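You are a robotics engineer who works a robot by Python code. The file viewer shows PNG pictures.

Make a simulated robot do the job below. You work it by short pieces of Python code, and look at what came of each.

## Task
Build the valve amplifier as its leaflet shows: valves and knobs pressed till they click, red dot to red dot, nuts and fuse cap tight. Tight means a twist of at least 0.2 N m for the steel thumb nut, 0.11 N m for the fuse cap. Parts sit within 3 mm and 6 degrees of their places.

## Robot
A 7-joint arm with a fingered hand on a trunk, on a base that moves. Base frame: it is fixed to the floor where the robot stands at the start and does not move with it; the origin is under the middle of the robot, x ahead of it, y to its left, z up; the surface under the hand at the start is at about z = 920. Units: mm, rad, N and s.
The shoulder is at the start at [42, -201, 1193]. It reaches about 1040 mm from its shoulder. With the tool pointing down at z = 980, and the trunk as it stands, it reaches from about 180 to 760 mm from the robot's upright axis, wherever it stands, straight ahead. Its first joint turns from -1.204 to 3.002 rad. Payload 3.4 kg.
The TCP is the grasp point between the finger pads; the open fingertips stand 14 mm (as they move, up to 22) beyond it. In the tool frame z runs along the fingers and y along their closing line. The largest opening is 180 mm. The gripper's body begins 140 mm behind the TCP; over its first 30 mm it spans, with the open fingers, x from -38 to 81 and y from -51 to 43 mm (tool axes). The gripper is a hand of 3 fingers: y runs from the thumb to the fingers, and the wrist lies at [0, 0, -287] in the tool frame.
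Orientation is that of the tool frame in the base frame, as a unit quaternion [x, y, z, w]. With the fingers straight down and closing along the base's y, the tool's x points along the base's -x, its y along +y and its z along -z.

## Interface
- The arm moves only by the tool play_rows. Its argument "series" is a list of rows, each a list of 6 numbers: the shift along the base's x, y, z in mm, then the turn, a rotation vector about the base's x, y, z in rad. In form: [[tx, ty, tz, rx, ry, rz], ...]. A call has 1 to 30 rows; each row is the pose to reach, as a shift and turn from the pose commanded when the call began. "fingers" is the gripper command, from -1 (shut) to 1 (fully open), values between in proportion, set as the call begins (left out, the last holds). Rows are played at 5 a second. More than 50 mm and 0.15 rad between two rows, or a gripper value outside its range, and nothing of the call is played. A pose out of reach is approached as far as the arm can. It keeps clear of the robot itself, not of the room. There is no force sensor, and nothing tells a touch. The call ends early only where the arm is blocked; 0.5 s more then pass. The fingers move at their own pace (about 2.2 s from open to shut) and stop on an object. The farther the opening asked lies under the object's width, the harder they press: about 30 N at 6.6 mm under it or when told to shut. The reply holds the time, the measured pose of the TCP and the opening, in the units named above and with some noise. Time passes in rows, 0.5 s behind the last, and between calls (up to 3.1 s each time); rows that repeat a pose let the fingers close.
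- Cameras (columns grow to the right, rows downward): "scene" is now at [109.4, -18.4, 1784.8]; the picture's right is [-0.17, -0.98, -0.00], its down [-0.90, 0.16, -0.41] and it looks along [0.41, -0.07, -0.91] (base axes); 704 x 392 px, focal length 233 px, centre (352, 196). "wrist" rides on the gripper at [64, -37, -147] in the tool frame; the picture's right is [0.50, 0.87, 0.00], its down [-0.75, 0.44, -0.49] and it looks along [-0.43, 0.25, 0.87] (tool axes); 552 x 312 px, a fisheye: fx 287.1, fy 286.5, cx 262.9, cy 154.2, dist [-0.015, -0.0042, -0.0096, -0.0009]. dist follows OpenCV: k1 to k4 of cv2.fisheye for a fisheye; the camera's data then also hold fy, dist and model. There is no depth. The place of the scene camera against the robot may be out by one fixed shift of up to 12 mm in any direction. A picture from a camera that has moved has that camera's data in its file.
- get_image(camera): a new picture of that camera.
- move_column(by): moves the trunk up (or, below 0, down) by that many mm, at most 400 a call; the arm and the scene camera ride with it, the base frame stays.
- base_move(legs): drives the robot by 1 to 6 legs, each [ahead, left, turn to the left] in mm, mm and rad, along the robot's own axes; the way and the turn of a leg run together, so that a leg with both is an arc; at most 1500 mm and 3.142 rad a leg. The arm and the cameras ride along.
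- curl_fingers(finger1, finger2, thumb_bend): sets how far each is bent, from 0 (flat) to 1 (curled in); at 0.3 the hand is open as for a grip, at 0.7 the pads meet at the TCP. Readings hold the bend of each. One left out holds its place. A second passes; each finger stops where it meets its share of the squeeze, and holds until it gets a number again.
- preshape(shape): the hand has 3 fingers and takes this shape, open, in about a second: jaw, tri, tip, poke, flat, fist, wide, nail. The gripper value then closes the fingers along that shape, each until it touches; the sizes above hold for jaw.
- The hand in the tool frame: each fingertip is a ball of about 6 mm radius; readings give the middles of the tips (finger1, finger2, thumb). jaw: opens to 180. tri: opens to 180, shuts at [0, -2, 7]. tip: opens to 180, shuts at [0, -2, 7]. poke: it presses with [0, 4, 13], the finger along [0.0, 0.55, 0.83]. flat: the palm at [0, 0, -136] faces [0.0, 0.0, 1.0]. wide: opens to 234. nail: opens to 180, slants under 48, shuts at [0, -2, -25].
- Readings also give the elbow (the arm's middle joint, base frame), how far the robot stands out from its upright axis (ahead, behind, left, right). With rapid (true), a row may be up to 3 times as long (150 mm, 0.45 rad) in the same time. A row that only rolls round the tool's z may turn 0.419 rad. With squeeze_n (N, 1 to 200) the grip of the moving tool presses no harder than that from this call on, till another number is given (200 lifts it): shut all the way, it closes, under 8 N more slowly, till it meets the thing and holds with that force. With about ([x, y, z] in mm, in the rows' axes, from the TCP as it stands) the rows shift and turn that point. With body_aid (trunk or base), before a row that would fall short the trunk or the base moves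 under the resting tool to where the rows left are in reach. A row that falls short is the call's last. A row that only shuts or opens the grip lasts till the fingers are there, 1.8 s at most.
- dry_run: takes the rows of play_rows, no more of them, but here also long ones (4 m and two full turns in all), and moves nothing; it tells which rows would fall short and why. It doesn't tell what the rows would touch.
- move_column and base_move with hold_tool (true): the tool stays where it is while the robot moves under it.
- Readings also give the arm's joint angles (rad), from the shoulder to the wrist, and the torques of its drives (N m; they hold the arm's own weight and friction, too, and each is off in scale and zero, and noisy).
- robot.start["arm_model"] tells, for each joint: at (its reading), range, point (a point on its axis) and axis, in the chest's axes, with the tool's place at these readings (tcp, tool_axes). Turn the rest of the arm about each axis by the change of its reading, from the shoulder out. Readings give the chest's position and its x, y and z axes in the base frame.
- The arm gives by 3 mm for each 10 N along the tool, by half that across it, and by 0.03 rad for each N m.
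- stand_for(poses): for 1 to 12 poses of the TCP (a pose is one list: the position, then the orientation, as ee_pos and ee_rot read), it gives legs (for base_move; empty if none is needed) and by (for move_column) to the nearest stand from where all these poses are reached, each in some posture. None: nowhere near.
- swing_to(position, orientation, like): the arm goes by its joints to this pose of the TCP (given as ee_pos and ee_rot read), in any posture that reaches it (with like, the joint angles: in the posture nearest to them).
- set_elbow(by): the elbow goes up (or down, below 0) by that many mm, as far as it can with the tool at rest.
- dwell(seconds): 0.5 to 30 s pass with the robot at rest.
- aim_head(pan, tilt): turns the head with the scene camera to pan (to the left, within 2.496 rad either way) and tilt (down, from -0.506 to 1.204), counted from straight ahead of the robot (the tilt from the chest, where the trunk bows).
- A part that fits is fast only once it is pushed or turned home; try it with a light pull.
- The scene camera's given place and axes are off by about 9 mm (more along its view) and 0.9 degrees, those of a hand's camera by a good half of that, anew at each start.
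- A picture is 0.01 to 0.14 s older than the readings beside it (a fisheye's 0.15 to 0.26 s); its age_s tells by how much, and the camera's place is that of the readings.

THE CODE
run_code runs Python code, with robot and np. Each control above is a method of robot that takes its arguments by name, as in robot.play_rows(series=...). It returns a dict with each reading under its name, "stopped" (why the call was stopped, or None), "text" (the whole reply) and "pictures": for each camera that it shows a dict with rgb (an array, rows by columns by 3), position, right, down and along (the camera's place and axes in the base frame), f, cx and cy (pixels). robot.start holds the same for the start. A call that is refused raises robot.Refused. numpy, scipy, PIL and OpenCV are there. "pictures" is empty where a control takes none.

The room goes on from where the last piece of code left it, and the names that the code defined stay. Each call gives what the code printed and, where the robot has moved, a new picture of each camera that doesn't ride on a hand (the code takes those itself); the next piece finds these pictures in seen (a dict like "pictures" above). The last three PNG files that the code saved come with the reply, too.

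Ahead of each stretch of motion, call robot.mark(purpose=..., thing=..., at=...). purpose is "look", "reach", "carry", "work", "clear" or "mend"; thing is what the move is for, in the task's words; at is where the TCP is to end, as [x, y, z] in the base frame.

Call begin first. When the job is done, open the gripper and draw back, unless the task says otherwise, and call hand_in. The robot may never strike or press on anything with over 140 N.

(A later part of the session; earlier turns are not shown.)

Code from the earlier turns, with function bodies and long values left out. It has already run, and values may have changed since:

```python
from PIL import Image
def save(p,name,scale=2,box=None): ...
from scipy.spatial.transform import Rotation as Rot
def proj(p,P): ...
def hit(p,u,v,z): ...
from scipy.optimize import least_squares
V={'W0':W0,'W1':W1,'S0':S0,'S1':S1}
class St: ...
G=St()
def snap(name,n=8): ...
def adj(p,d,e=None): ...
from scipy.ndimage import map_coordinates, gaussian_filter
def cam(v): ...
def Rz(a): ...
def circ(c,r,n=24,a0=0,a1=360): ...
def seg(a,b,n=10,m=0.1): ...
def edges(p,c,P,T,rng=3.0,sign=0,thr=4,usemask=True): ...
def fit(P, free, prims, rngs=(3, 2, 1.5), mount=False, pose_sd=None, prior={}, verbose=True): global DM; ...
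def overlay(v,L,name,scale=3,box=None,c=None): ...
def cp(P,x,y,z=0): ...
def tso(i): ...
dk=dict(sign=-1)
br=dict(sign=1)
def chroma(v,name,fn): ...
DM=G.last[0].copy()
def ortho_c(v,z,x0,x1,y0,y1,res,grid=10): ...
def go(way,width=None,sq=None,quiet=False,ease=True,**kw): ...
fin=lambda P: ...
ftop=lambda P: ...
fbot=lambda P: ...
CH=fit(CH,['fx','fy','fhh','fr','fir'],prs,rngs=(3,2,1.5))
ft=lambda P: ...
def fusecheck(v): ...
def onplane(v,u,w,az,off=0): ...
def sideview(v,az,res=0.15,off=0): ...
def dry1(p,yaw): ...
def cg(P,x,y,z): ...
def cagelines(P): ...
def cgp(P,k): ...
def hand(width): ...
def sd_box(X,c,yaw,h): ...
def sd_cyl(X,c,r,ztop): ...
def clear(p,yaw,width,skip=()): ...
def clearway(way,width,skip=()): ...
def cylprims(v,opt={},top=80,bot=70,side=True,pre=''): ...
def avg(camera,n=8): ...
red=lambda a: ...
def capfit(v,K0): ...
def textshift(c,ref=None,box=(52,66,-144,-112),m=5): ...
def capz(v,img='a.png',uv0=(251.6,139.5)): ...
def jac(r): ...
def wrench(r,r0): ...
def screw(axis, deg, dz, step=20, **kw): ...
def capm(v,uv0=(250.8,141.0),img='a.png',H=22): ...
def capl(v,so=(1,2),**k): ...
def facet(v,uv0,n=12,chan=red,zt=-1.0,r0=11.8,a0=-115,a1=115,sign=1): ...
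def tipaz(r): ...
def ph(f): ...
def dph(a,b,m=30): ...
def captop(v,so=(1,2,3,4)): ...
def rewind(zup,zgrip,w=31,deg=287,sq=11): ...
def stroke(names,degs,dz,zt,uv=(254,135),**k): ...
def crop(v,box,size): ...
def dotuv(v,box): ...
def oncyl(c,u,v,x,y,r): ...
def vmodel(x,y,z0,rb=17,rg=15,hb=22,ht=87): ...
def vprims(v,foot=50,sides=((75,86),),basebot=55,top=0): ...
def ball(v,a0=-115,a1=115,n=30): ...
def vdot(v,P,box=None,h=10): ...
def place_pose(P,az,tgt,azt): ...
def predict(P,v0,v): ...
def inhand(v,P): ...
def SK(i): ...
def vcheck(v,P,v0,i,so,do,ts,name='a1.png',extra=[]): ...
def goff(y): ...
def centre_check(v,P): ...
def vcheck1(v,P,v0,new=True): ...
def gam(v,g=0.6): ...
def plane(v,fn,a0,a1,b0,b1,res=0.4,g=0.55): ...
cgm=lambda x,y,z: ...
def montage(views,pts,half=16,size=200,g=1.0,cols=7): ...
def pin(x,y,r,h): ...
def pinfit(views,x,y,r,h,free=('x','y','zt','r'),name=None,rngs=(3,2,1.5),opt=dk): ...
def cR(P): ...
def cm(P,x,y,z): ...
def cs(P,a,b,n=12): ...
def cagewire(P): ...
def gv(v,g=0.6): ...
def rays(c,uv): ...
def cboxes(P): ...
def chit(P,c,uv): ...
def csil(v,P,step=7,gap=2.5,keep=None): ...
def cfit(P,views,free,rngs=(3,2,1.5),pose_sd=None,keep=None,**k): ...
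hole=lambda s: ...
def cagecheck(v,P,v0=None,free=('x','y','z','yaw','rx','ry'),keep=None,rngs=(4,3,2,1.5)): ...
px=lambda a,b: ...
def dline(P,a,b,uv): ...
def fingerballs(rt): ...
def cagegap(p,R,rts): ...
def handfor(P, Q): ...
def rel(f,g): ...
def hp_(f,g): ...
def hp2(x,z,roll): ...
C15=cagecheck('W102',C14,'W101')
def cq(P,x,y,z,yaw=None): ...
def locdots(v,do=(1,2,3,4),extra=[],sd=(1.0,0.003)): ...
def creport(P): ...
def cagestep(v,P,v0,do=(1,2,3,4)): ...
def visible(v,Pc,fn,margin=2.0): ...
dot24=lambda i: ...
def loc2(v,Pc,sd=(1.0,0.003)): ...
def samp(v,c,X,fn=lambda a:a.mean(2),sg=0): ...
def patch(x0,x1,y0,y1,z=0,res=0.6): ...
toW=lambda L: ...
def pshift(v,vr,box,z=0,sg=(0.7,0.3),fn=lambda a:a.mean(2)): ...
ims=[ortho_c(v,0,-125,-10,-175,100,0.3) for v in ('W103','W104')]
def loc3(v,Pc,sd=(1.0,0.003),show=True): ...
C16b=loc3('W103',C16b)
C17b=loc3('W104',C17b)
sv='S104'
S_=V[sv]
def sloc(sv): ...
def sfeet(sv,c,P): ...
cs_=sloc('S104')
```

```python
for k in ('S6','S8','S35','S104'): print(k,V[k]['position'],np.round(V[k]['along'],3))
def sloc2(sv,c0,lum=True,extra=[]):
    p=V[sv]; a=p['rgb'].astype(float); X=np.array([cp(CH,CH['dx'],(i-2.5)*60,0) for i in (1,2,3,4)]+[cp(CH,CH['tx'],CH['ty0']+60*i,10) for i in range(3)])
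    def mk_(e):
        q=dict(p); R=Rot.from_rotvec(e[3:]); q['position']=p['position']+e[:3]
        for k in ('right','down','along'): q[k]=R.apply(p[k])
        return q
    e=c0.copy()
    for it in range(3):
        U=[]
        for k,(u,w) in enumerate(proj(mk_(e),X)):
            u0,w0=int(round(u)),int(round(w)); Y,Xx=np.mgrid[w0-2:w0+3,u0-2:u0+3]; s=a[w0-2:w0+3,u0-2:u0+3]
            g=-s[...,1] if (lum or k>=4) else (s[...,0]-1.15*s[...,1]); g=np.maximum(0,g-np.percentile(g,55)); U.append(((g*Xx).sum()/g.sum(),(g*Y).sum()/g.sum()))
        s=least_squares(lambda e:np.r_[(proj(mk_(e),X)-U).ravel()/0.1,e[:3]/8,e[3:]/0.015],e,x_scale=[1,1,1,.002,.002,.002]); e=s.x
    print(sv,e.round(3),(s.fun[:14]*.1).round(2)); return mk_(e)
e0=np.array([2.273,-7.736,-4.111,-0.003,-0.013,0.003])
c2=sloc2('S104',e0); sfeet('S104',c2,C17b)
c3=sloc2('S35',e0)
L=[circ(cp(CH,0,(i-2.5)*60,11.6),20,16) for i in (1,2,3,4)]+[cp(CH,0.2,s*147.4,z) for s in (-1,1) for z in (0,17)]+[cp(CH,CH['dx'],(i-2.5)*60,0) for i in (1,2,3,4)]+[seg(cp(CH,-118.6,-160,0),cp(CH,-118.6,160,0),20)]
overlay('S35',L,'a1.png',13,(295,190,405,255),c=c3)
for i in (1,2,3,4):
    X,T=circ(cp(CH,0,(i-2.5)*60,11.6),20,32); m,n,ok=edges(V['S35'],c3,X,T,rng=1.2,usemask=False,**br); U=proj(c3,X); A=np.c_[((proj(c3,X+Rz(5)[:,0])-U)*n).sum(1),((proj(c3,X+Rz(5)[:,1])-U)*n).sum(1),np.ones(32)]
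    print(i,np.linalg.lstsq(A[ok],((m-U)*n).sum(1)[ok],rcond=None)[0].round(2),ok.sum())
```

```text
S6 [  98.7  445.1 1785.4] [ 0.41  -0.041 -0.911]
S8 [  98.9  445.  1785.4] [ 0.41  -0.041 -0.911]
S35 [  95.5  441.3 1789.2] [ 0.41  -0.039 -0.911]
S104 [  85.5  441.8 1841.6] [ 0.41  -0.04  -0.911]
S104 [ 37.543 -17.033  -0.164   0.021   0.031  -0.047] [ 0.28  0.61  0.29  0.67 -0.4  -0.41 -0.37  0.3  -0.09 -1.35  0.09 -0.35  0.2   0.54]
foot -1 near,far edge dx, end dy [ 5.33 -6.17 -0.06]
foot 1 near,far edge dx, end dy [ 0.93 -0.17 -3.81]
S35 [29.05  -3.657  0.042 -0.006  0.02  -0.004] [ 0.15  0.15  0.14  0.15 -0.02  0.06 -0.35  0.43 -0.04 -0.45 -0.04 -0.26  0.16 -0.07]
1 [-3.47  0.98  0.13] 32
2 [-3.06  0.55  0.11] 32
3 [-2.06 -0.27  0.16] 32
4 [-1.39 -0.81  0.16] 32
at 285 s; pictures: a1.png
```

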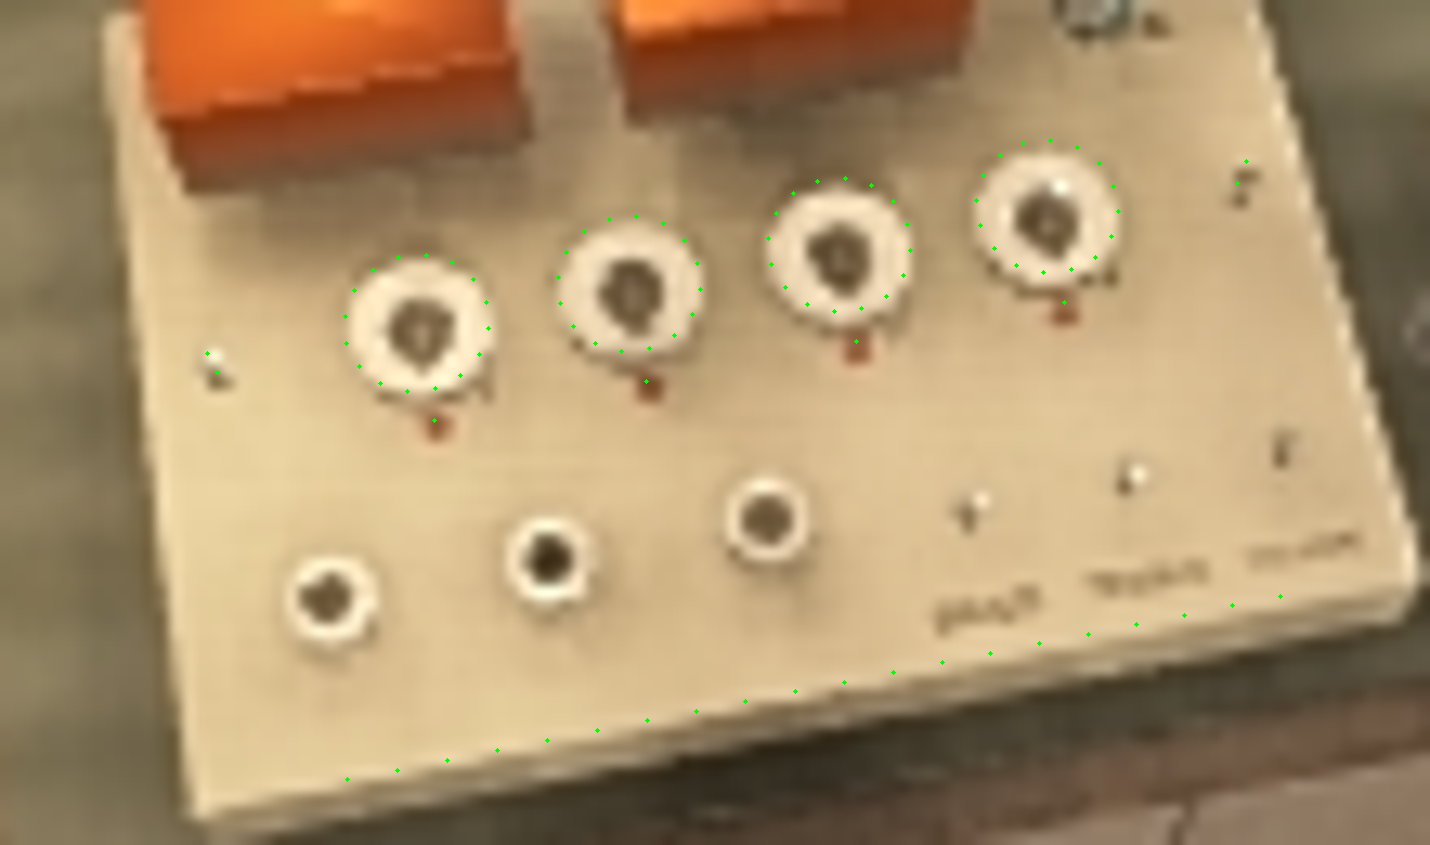

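```python
def sloc3(sv,e,verbose=True):
    p=V[sv]; a=p['rgb'].astype(float); X=np.array([cp(CH,CH['dx'],(i-2.5)*60,0) for i in (1,2,3,4)])
    def mk_(e):
        q=dict(p); R=Rot.from_rotvec(e[3:]); q['position']=p['position']+e[:3]
        for k in ('right','down','along'): q[k]=R.apply(p[k])
        return q
    g0=a[...,0]-1.15*a[...,1]
    for it in range(4):
        U=[]; c=mk_(e)
        for k,(u,w) in enumerate(proj(c,X)):
            u0,w0=int(round(u)),int(round(w)); Y,Xx=np.mgrid[w0-2:w0+3,u0-2:u0+3]; g=g0[w0-2:w0+3,u0-2:u0+3]; g=np.maximum(0,g-(g.min()+0.3*(g.max()-g.min()))); U.append(((g*Xx).sum()/g.sum(),(g*Y).sum()/g.sum()))
        M=[]
        for i in (1,2,3):
            Xh,T=tso(i)(CH); M.append((Xh,)+edges(p,c,Xh,T,rng=1.2,usemask=False,**dk))
        s=least_squares(lambda e:np.r_[(proj(mk_(e),X)-U).ravel()/0.1,np.concatenate([((proj(mk_(e),Xh)-m)*n).sum(1)[ok] for Xh,m,n,ok in M])/0.35,e[:3]/6,e[3:]/0.012],e,x_scale=[1,1,1,.002,.002,.002]); e=s.x
    print(sv,e.round(3),(s.fun[:8]*.1).round(2)); return mk_(e)
c3=sloc3('S35',e0)
for i in (1,2,3,4):
    X,T=circ(cp(CH,0,(i-2.5)*60,11.6),20,32); m,n,ok=edges(V['S35'],c3,X,T,rng=1.2,usemask=False,**br); U=proj(c3,X); A=np.c_[((proj(c3,X+Rz(5)[:,0])-U)*n).sum(1),((proj(c3,X+Rz(5)[:,1])-U)*n).sum(1),np.ones(32)]
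    print(i,np.linalg.lstsq(A[ok],((m-U)*n).sum(1)[ok],rcond=None)[0].round(2),ok.sum())
overlay('S35',L,'a1.png',13,(295,190,405,255),c=c3)
c2=sloc3('S104',e0); sfeet('S104',c2,C17b)
```

```text
S35 [ 7.78  -3.858 -2.307 -0.006 -0.006 -0.001] [ 0.03  0.08  0.05  0.03 -0.13  0.01  0.    0.07]
1 [-0.91  0.02  0.03] 32
2 [-0.74  0.05  0.02] 32
3 [ 0.   -0.33  0.08] 32
4 [ 0.42 -0.52  0.09] 32
S104 [ 4.493 -6.168 -1.641 -0.004 -0.01   0.001] [-0.01  0.12  0.04  0.03 -0.24 -0.03  0.05 -0.04]
foot -1 near,far edge dx, end dy [-1.89 -1.64  0.05]
foot 1 near,far edge dx, end dy [-1.21 -1.92 -0.39]
at 285 s; pictures: a1.png
```

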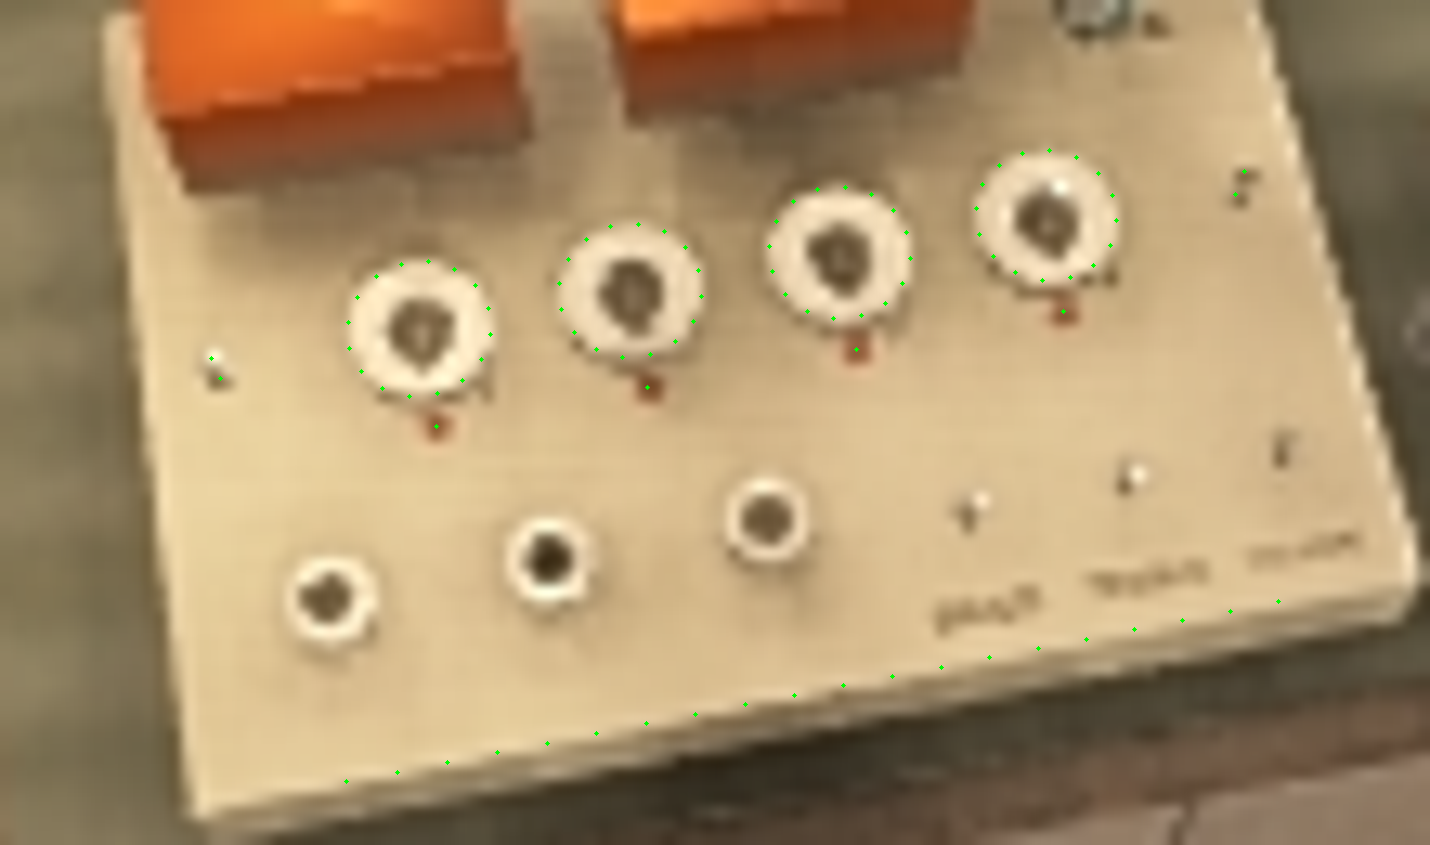

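```python
p,R=handfor(C17b,cq(C17b,0.2+0.6,0.1+0.1,998.0))
r=go([(p,R,5)])
snap('W105'); V['W105']['E']=V['W104']['E'].copy()
def cagefull(v,P,v0):
    V[v]['E']=np.zeros(6); locdots(v); Q=cagecheck(v,P,v0,rngs=(2.5,2,1.5)); Q=loc3(v,Q)
    print('letters',[pshift(v,'W103',bx).round(2) for bx in ((-110,-98,-116,-77),(-110,-98,-158,-120))])
    sv='S'+v[1:]; V[sv]=avg('scene',16); c2=sloc3(sv,np.array([4.5,-6.2,-1.6,-0.004,-0.01,0.001])); sfeet(sv,c2,Q)
    save(V[sv],'a2.png',11,(295,175,405,255)); return Q
C18=cagefull('W105',C17b,'W104')
```

```text
t 285.4 pos [400.5, 407.6, 1115.5] err [ 1.6  1.6 -0.7] yaw 95.1 tilt [ 1.43 -1.15] w 49.5 bend [0.57, 0.57, 0.57] q [ 1.99  0.68 -1.6   2.   -1.24  1.66  1.31] elb [363.9, 62.5, 1370.6]  
loc [ 0.2023  2.2001  0.3932 -0.007  -0.0015 -0.0001] res px [ 0.3  -0.48 -0.61  0.61  0.33  0.27 -0.02 -0.44]
pred {'x': 410.77, 'y': 407.2, 'z': 998.22, 'yaw': 5.12, 'rx': -0.49, 'ry': 0.15}
n 237 med|res| px 0.12 cost 57 x=410.79(0.06) y=407.16(0.19) z=998.28(0.13) yaw=5.13(0.02) rx=-0.42(0.12) ry=0.15(0.03)
TCP in cage frame [-12.3  -0.2 118.6]
loc [ 1.03    0.0665  0.6015 -0.0004 -0.0006 -0.0014 -0.003 ] xe -118.85 n [4, 4, 11, 11, 16, 62] med 0.17
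hole minus stud (chassis x,y,height): right [ 0.33 -0.4  20.21] left [ 0.05 -0.4  20.03]
edge res [ 0.2  0.2  0.3  0.2  0.2  0.1 -0.2 -1.2 -0.4 -0.3 -1.2 -0.3  0.3  0.2  0.2  0.2  0.2  0.2  0.2  0.3 -0.3]
letters [array([ 0.4 , -0.05]), array([ 0.38, -0.08])]
S105 [ 6.533 -5.596 -1.076 -0.005 -0.008 -0.001] [ 0.    0.15 -0.04 -0.05 -0.09  0.01  0.02  0.08]
foot -1 near,far edge dx, end dy [-1.89 -2.35  0.05]
foot 1 near,far edge dx, end dy [-0.82 -0.94 -0.3 ]
at 285 s; pictures: scene, a1.png, a2.png
```

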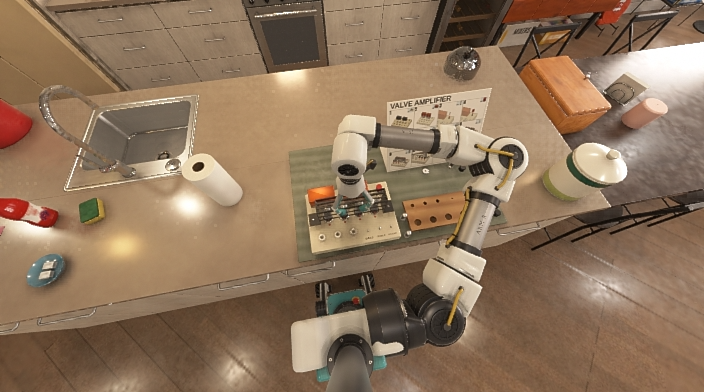

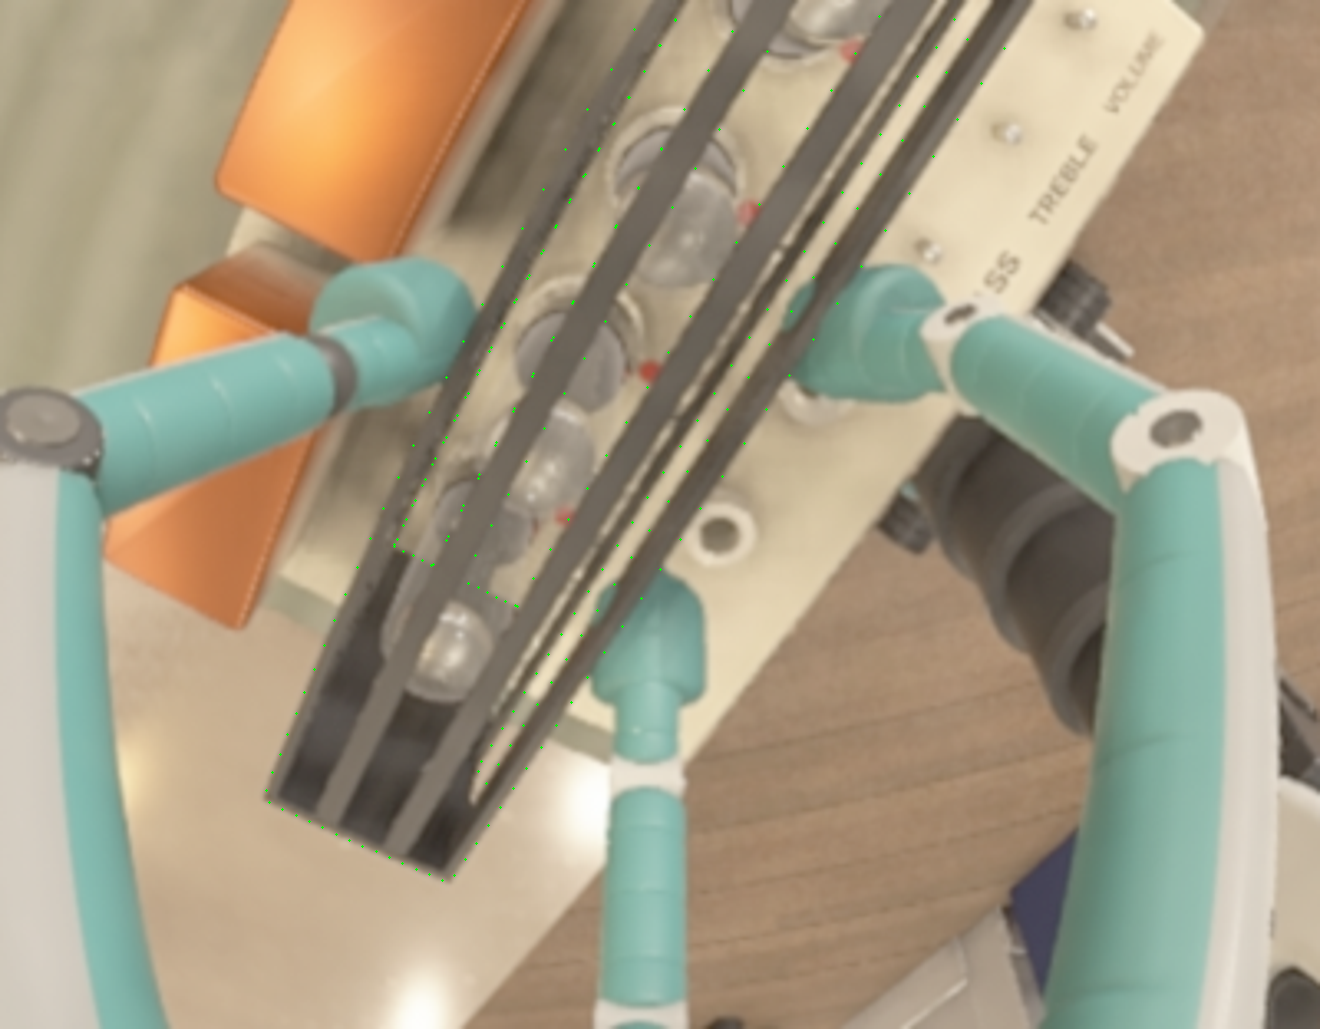

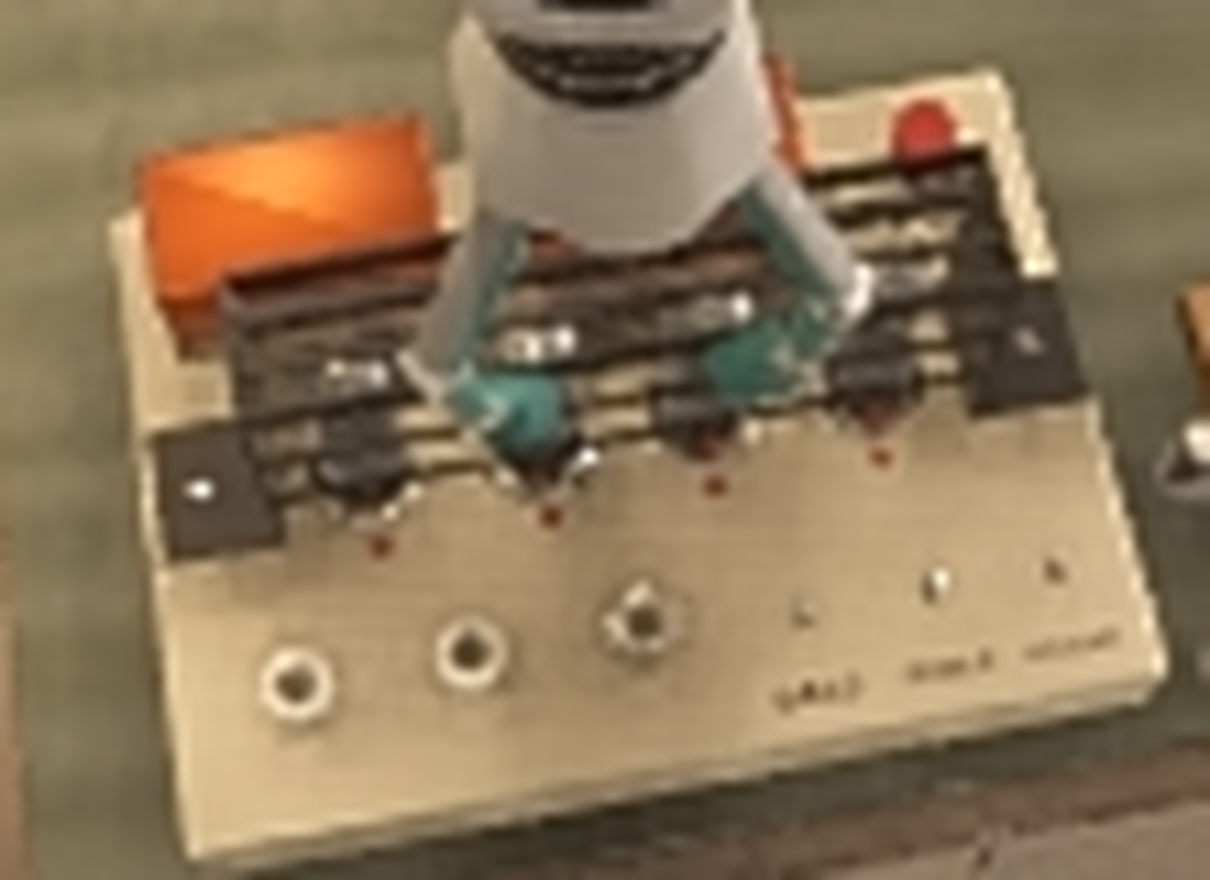

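```python
r0=G.r
d=Rz(CH['yaw'])@np.array([0.5,0.4,0])
r=go([(G.p+d+[0,0,-1.5],G.R),(G.p+d+[0,0,-6.5],G.R,2)]); print(wrench(r,r0),r['fingertips'])
snap('W106'); C19=cagefull('W106',C18,'W105')
```

```text
t 286.7 pos [400.8, 406.9, 1110.0] err [1.5 0.4 0.3] yaw 95.1 tilt [ 1.43 -1.15] w 49.5 bend [0.57, 0.57, 0.57] q [ 1.98  0.68 -1.6   2.01 -1.25  1.65  1.32] elb [365.3, 63.0, 1367.9]  
(array([1.3, 0.9, 0.5]), array([ 0.53, -1.06,  0.06])) [[28.4, 18.2, 7.8], [-29.8, 18.4, 7.0], [0.2, -39.1, 8.1]]
loc [-0.9027  2.0283 -0.5237 -0.0116  0.0006 -0.0001] res px [ 0.33 -0.58 -0.65  0.82  0.35  0.23 -0.   -0.52]
pred {'x': 410.56, 'y': 406.86, 'z': 992.25, 'yaw': 5.13, 'rx': -0.58, 'ry': 0.32}
n 233 med|res| px 0.11 cost 56 x=410.55(0.06) y=406.90(0.19) z=992.20(0.13) yaw=5.10(0.02) rx=-0.52(0.12) ry=0.32(0.03)
TCP in cage frame [-10.8   0.6 119.7]
loc [ 0.1188 -0.5424 -0.0307 -0.0031 -0.0005  0.0011 -0.0087] xe -119.15 n [2, 2, 9, 9, 16, 63] med 0.11
hole minus stud (chassis x,y,height): right [ 0.95 -0.69 14.48] left [ 0.1  -0.69 14.28]
edge res [ 0.1  0.2 -0.   0.1  0.2  0.  -0.  -0.7  0.8 -0.8 -0.2 -0.   0.1  0.2  0.2  0.1  0.2  0.2  0.1 -0.1 -0.5]
letters [array([ 0.11, -0.58]), array([ 0.11, -0.74])]
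S106 [ 4.876 -4.991 -1.021 -0.005 -0.01   0.   ] [-0.04  0.07  0.01  0.01 -0.08  0.03  0.03 -0.02]
foot -1 near,far edge dx, end dy [-2.06 -3.57  2.09]
foot 1 near,far edge dx, end dy [-1.34 -0.61  0.23]
at 287 s; pictures: scene, a1.png, a2.png
```

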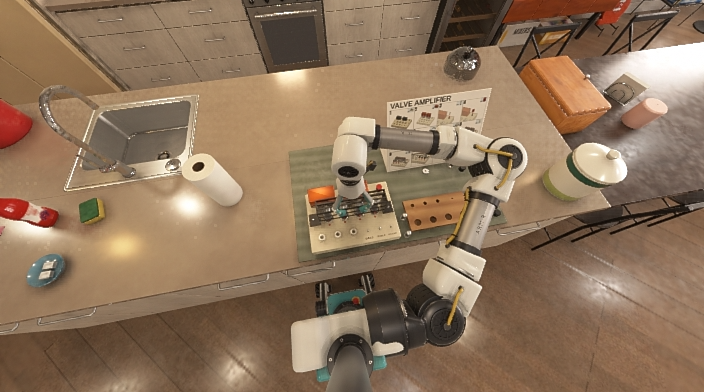

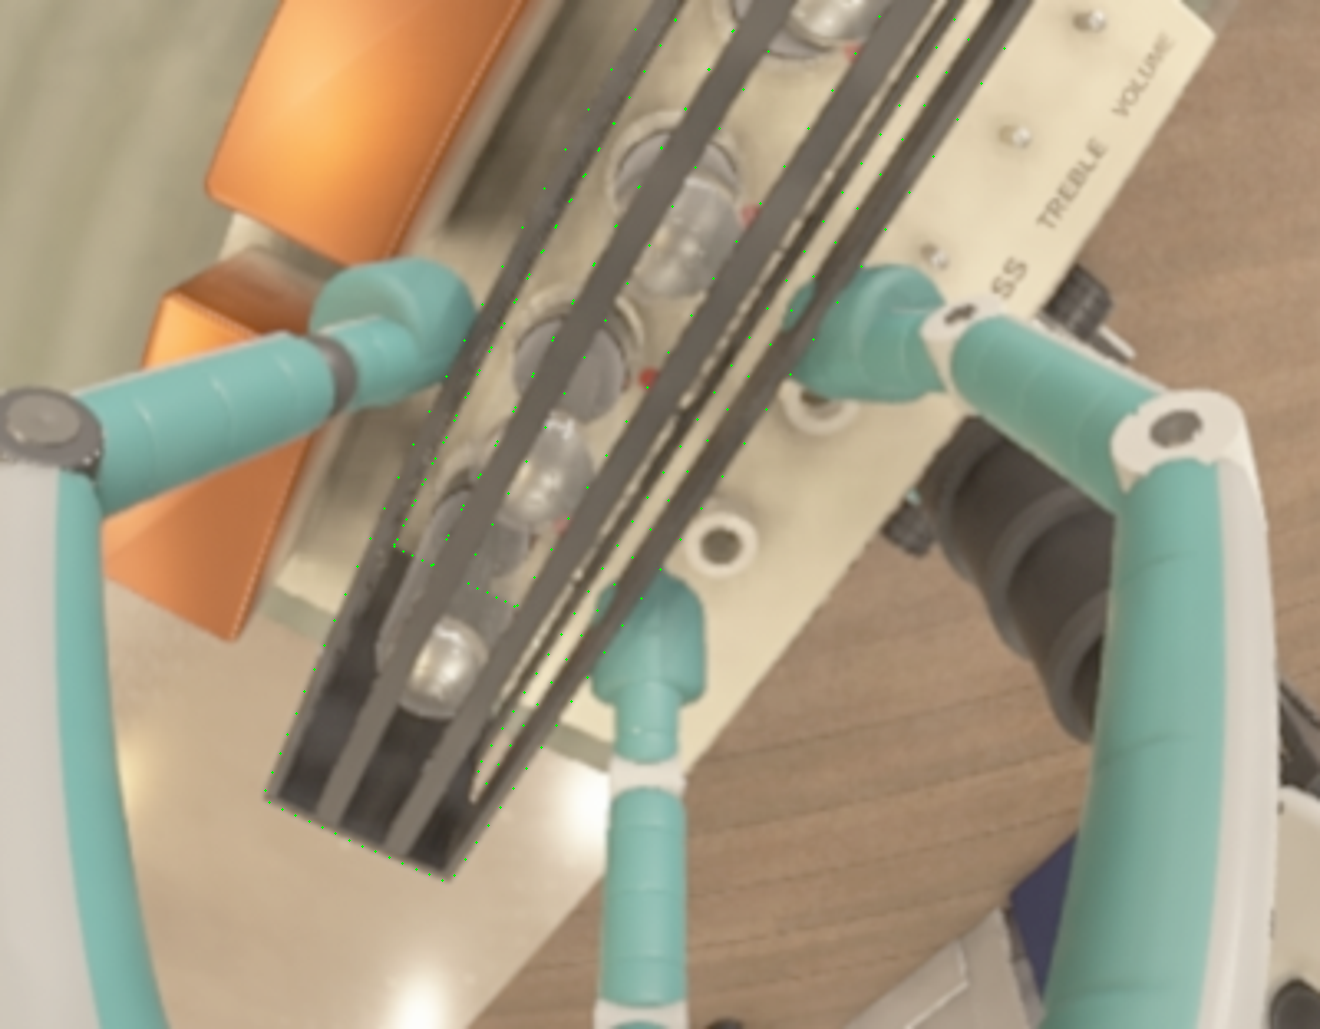

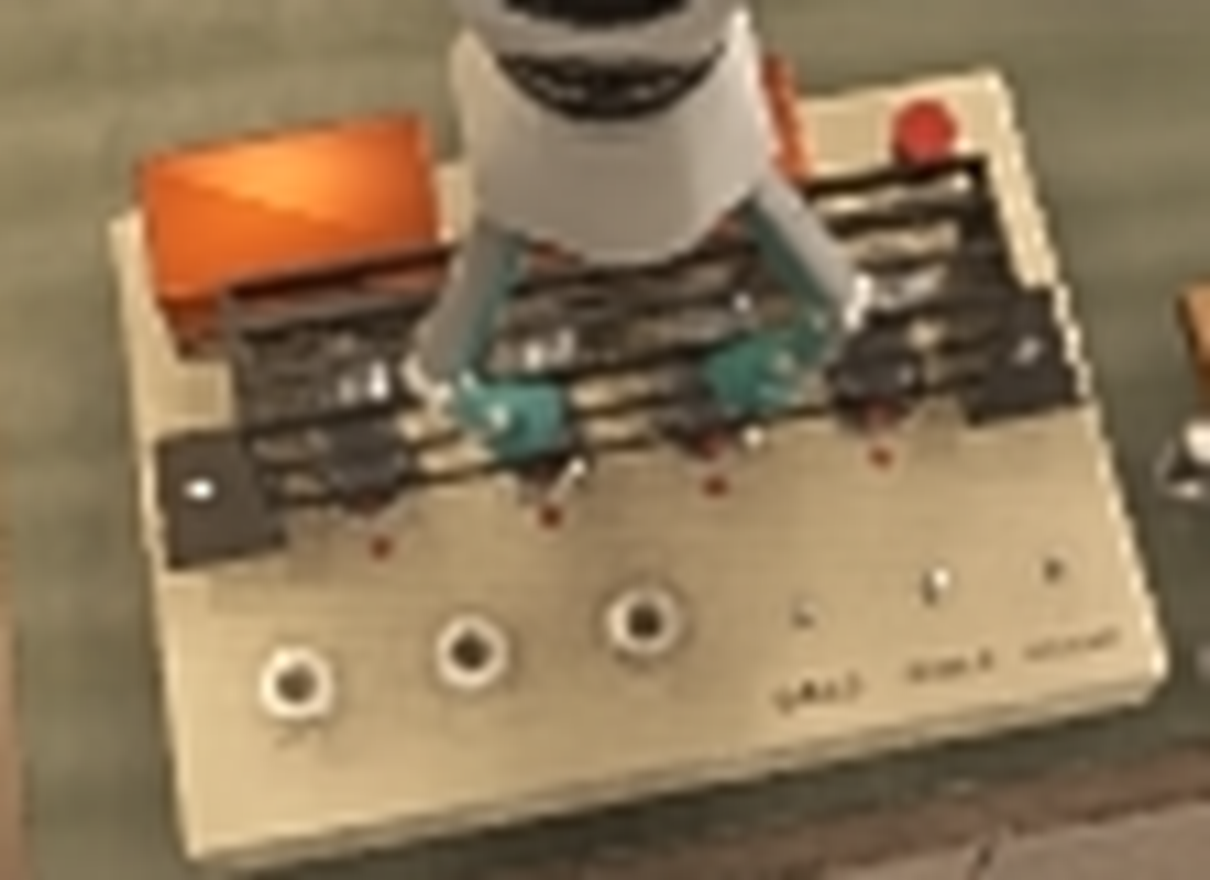

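```python
r=go([(G.p+[0,0,-15.5],G.R,3)]); print(wrench(r,r0),r['fingertips'])
snap('W107'); V['W107']['E']=np.array([0.5,-0.2,0.3,-0.002,-0.0005,0.0]); C20=cagecheck('W107',C19,'W106',rngs=(3,2,1.5)); creport(C20)
V['S107']=avg('scene',16); save(V['S107'],'a2.png',11,(295,175,405,255))
print([pshift('W107','W103',bx).round(2) for bx in ((-110,-98,-116,-77),(-110,-98,-158,-120))])
```

```text
t 288.4 pos [399.9, 408.6, 1098.1] err [0.6 2.1 3.9] yaw 95.1 tilt [ 1.51 -1.07] w 49.6 bend [0.57, 0.57, 0.57] q [ 1.96  0.68 -1.61  2.02 -1.27  1.64  1.32] elb [371.7, 61.0, 1364.4]  
(array([0.1, 0. , 8.9]), array([-0.59, -0.14, -0.09])) [[28.4, 18.2, 7.8], [-28.6, 17.1, 7.4], [0.2, -39.1, 8.1]]
pred {'x': 411.83, 'y': 407.16, 'z': 979.7, 'yaw': 5.12, 'rx': 0.09, 'ry': 0.18}
n 231 med|res| px 0.12 cost 74 x=411.59(0.06) y=406.79(0.20) z=980.47(0.13) yaw=5.13(0.02) rx=-0.15(0.12) ry=0.20(0.03)
TCP in cage frame [-12.    1.4 117.6]
hole minus stud (chassis x,y,height): right [ 0.65 -0.46  2.09] left [ 0.03 -0.46  1.31]
[array([0.87, 0.04]), array([ 0.76, -0.01])]
at 288 s; pictures: scene, a1.png, a2.png
```

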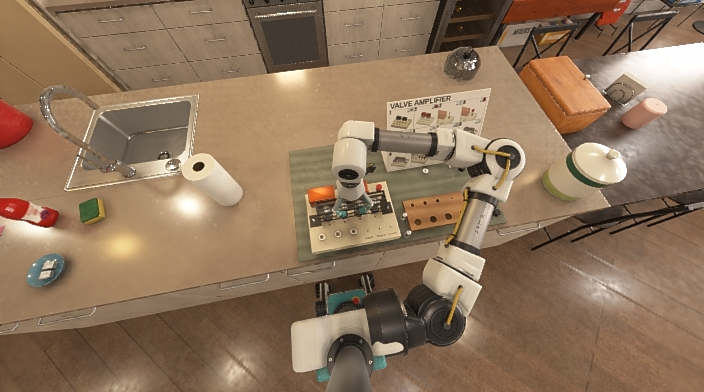

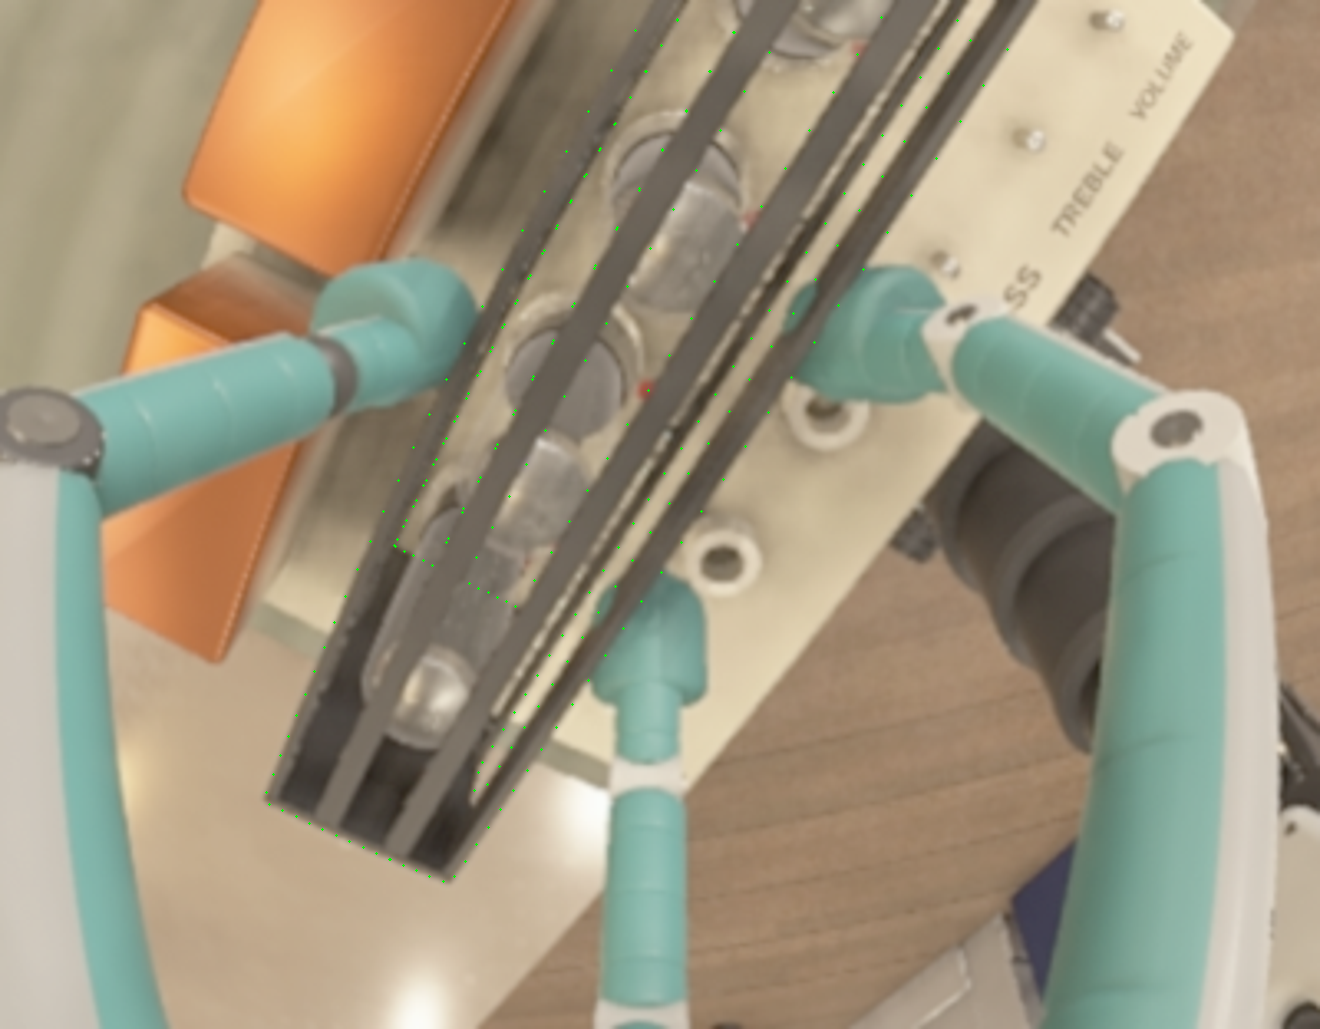

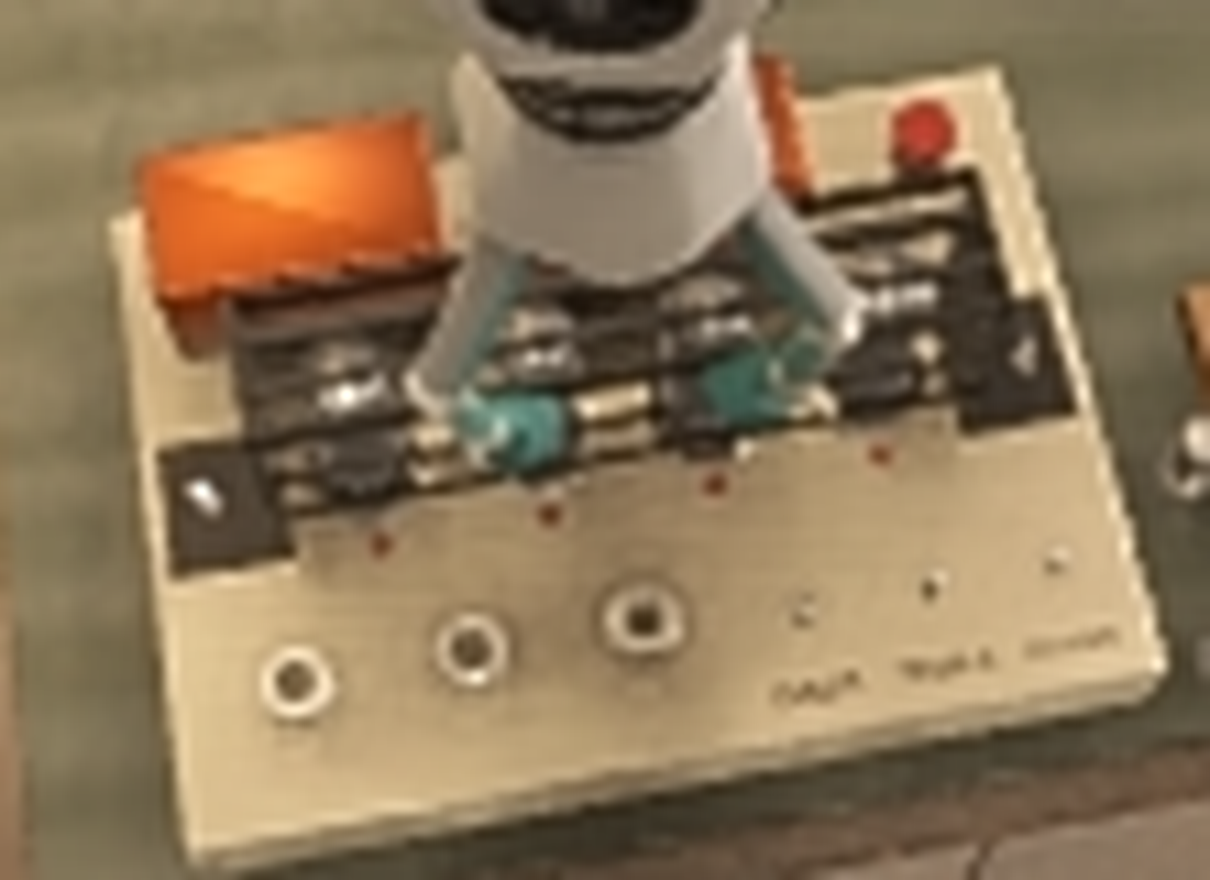

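```python
def nutprims(v,side=False):
    out=[(v,lambda P:circ([P['x'],P['y'],P['zt']],P['r'],32),br),(v,lambda P:circ([P['x'],P['y'],P['zt']],P['rh'],12),dk)]
    return out
N2=fit(dict(x=503,y=-170,zt=942,r=14,rh=3.3),['x','y','zt','r','rh'],[q for v in ('W85','W86','W69') for q in nutprims(v)],rngs=(6,4,2,1.5))
N1=fit(dict(x=599.5,y=55,zt=942,r=14,rh=3.3),['x','y','zt','r','rh'],[q for v in ('W85','W69','W59','W60') for q in nutprims(v)],rngs=(6,4,2,1.5))
def nutpts(P): return np.vstack([circ([P['x'],P['y'],P['zt']],P['r'],16)[0],circ([P['x'],P['y'],929.5],P['r'],16)[0]])
Image.fromarray(np.vstack([montage(['W85','W86','W69','W76'],nutpts(N2),half=22,size=350,cols=4,g=0.7),montage(['W85','W69','W59','W60'],nutpts(N1),half=22,size=350,cols=4,g=0.7)])).save('a1.png')
c=cam('W85'); print('easel edge',[hit(c,u/2.5,w/2.5,929.5).round() for u,w in ((1297,60),(1060,290),(722,557))])
```

```text
n 132 med|res| px 0.35 cost 118 x=503.07(0.19) y=-168.56(0.16) zt=946.00(0.34) r=12.79(0.06) rh=2.72(0.09)
n 168 med|res| px 0.29 cost 90 x=595.98(0.11) y=52.90(0.07) zt=944.41(0.12) r=12.75(0.06) rh=2.72(0.09)
easel edge [array([617., 226., 930.]), array([633.,  20., 930.]), array([ 653., -197.,  930.])]
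at 288 s; pictures: a1.png
```

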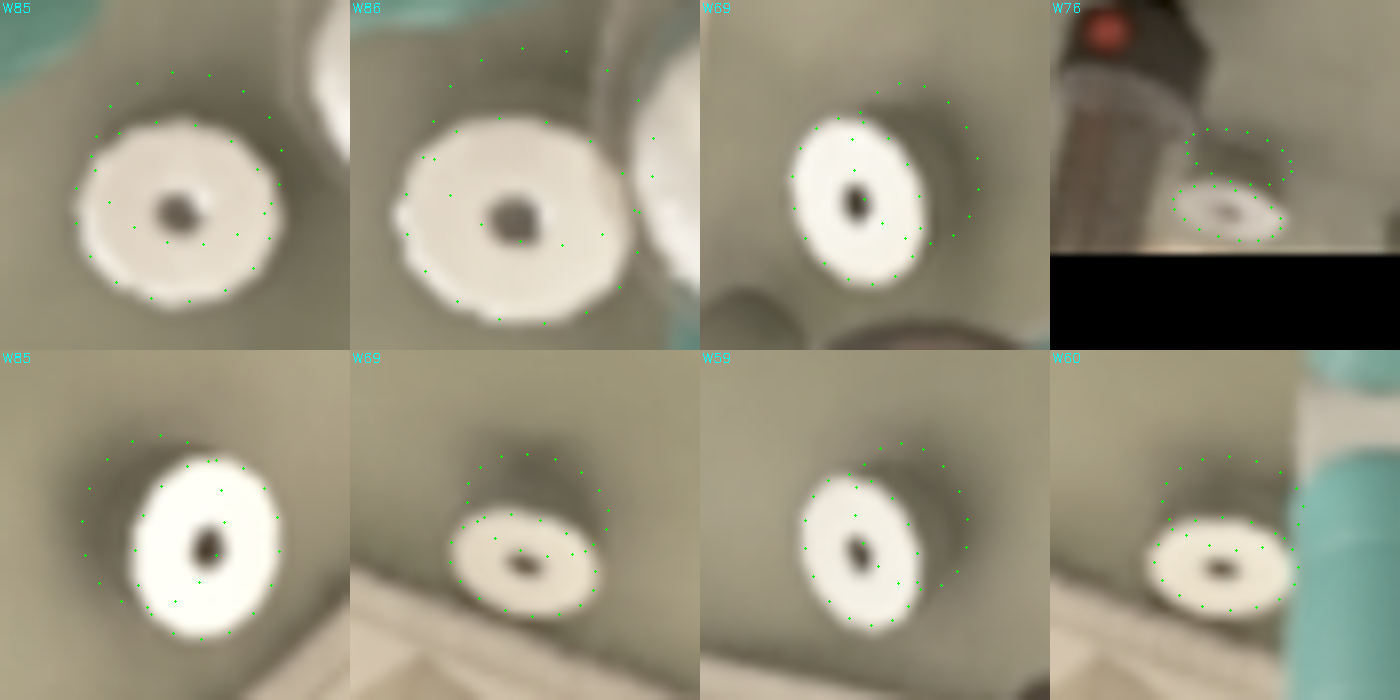

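```python
robot.mark(purpose='clear',thing='cage',at=[float(G.p[0]),float(G.p[1]),1135])
r=go([(G.p+[0,0,3],G.R),(G.p+[0,0,3],G.R)],width=98,ease=False); print(r['fingertips'])
robot.mark(purpose='reach',thing='thumb nut',at=[595,52,945])
r=go([(G.p+[0,0,40],G.R,25),((470,300,1135),75)],ease=False,quiet=True)
r=go([((575,100,1030),35),((595,52,985),30,25)],width=42)
snap('W108'); save(gam('W108',0.8),'a1.png',2.5); save(gam('W108',0.7),'a2.png',14,(225,75,290,135))
V['S108']=avg('scene',16); save(V['S108'],'a3.png',11,(295,175,425,255))
```

```text
t 289.4 pos [401.1, 407.7, 1096.6] err [ 1.8  1.2 -0.6] yaw 95.1 tilt [ 1.43 -1.15] w 83.2 bend [0.52, 0.52, 0.51] q [ 1.96  0.68 -1.61  2.02 -1.27  1.64  1.32] elb [371.7, 61.0, 1364.4]  
[[41.0, 24.1, 7.9], [-40.9, 24.1, 6.5], [0.0, -49.0, 8.2]]
t 293.7 pos [595.1, 53.0, 984.7] err [ 0.1  1.  -0.3] yaw 30.1 tilt [-0.19 -0.17] w 41.5 bend [0.61, 0.61, 0.61] q [ 1.79  1.16 -1.78  1.37 -1.5   1.56  1.32] elb [259.0, -69.2, 1278.5]
at 294 s; pictures: scene, a1.png, a2.png, a3.png
```

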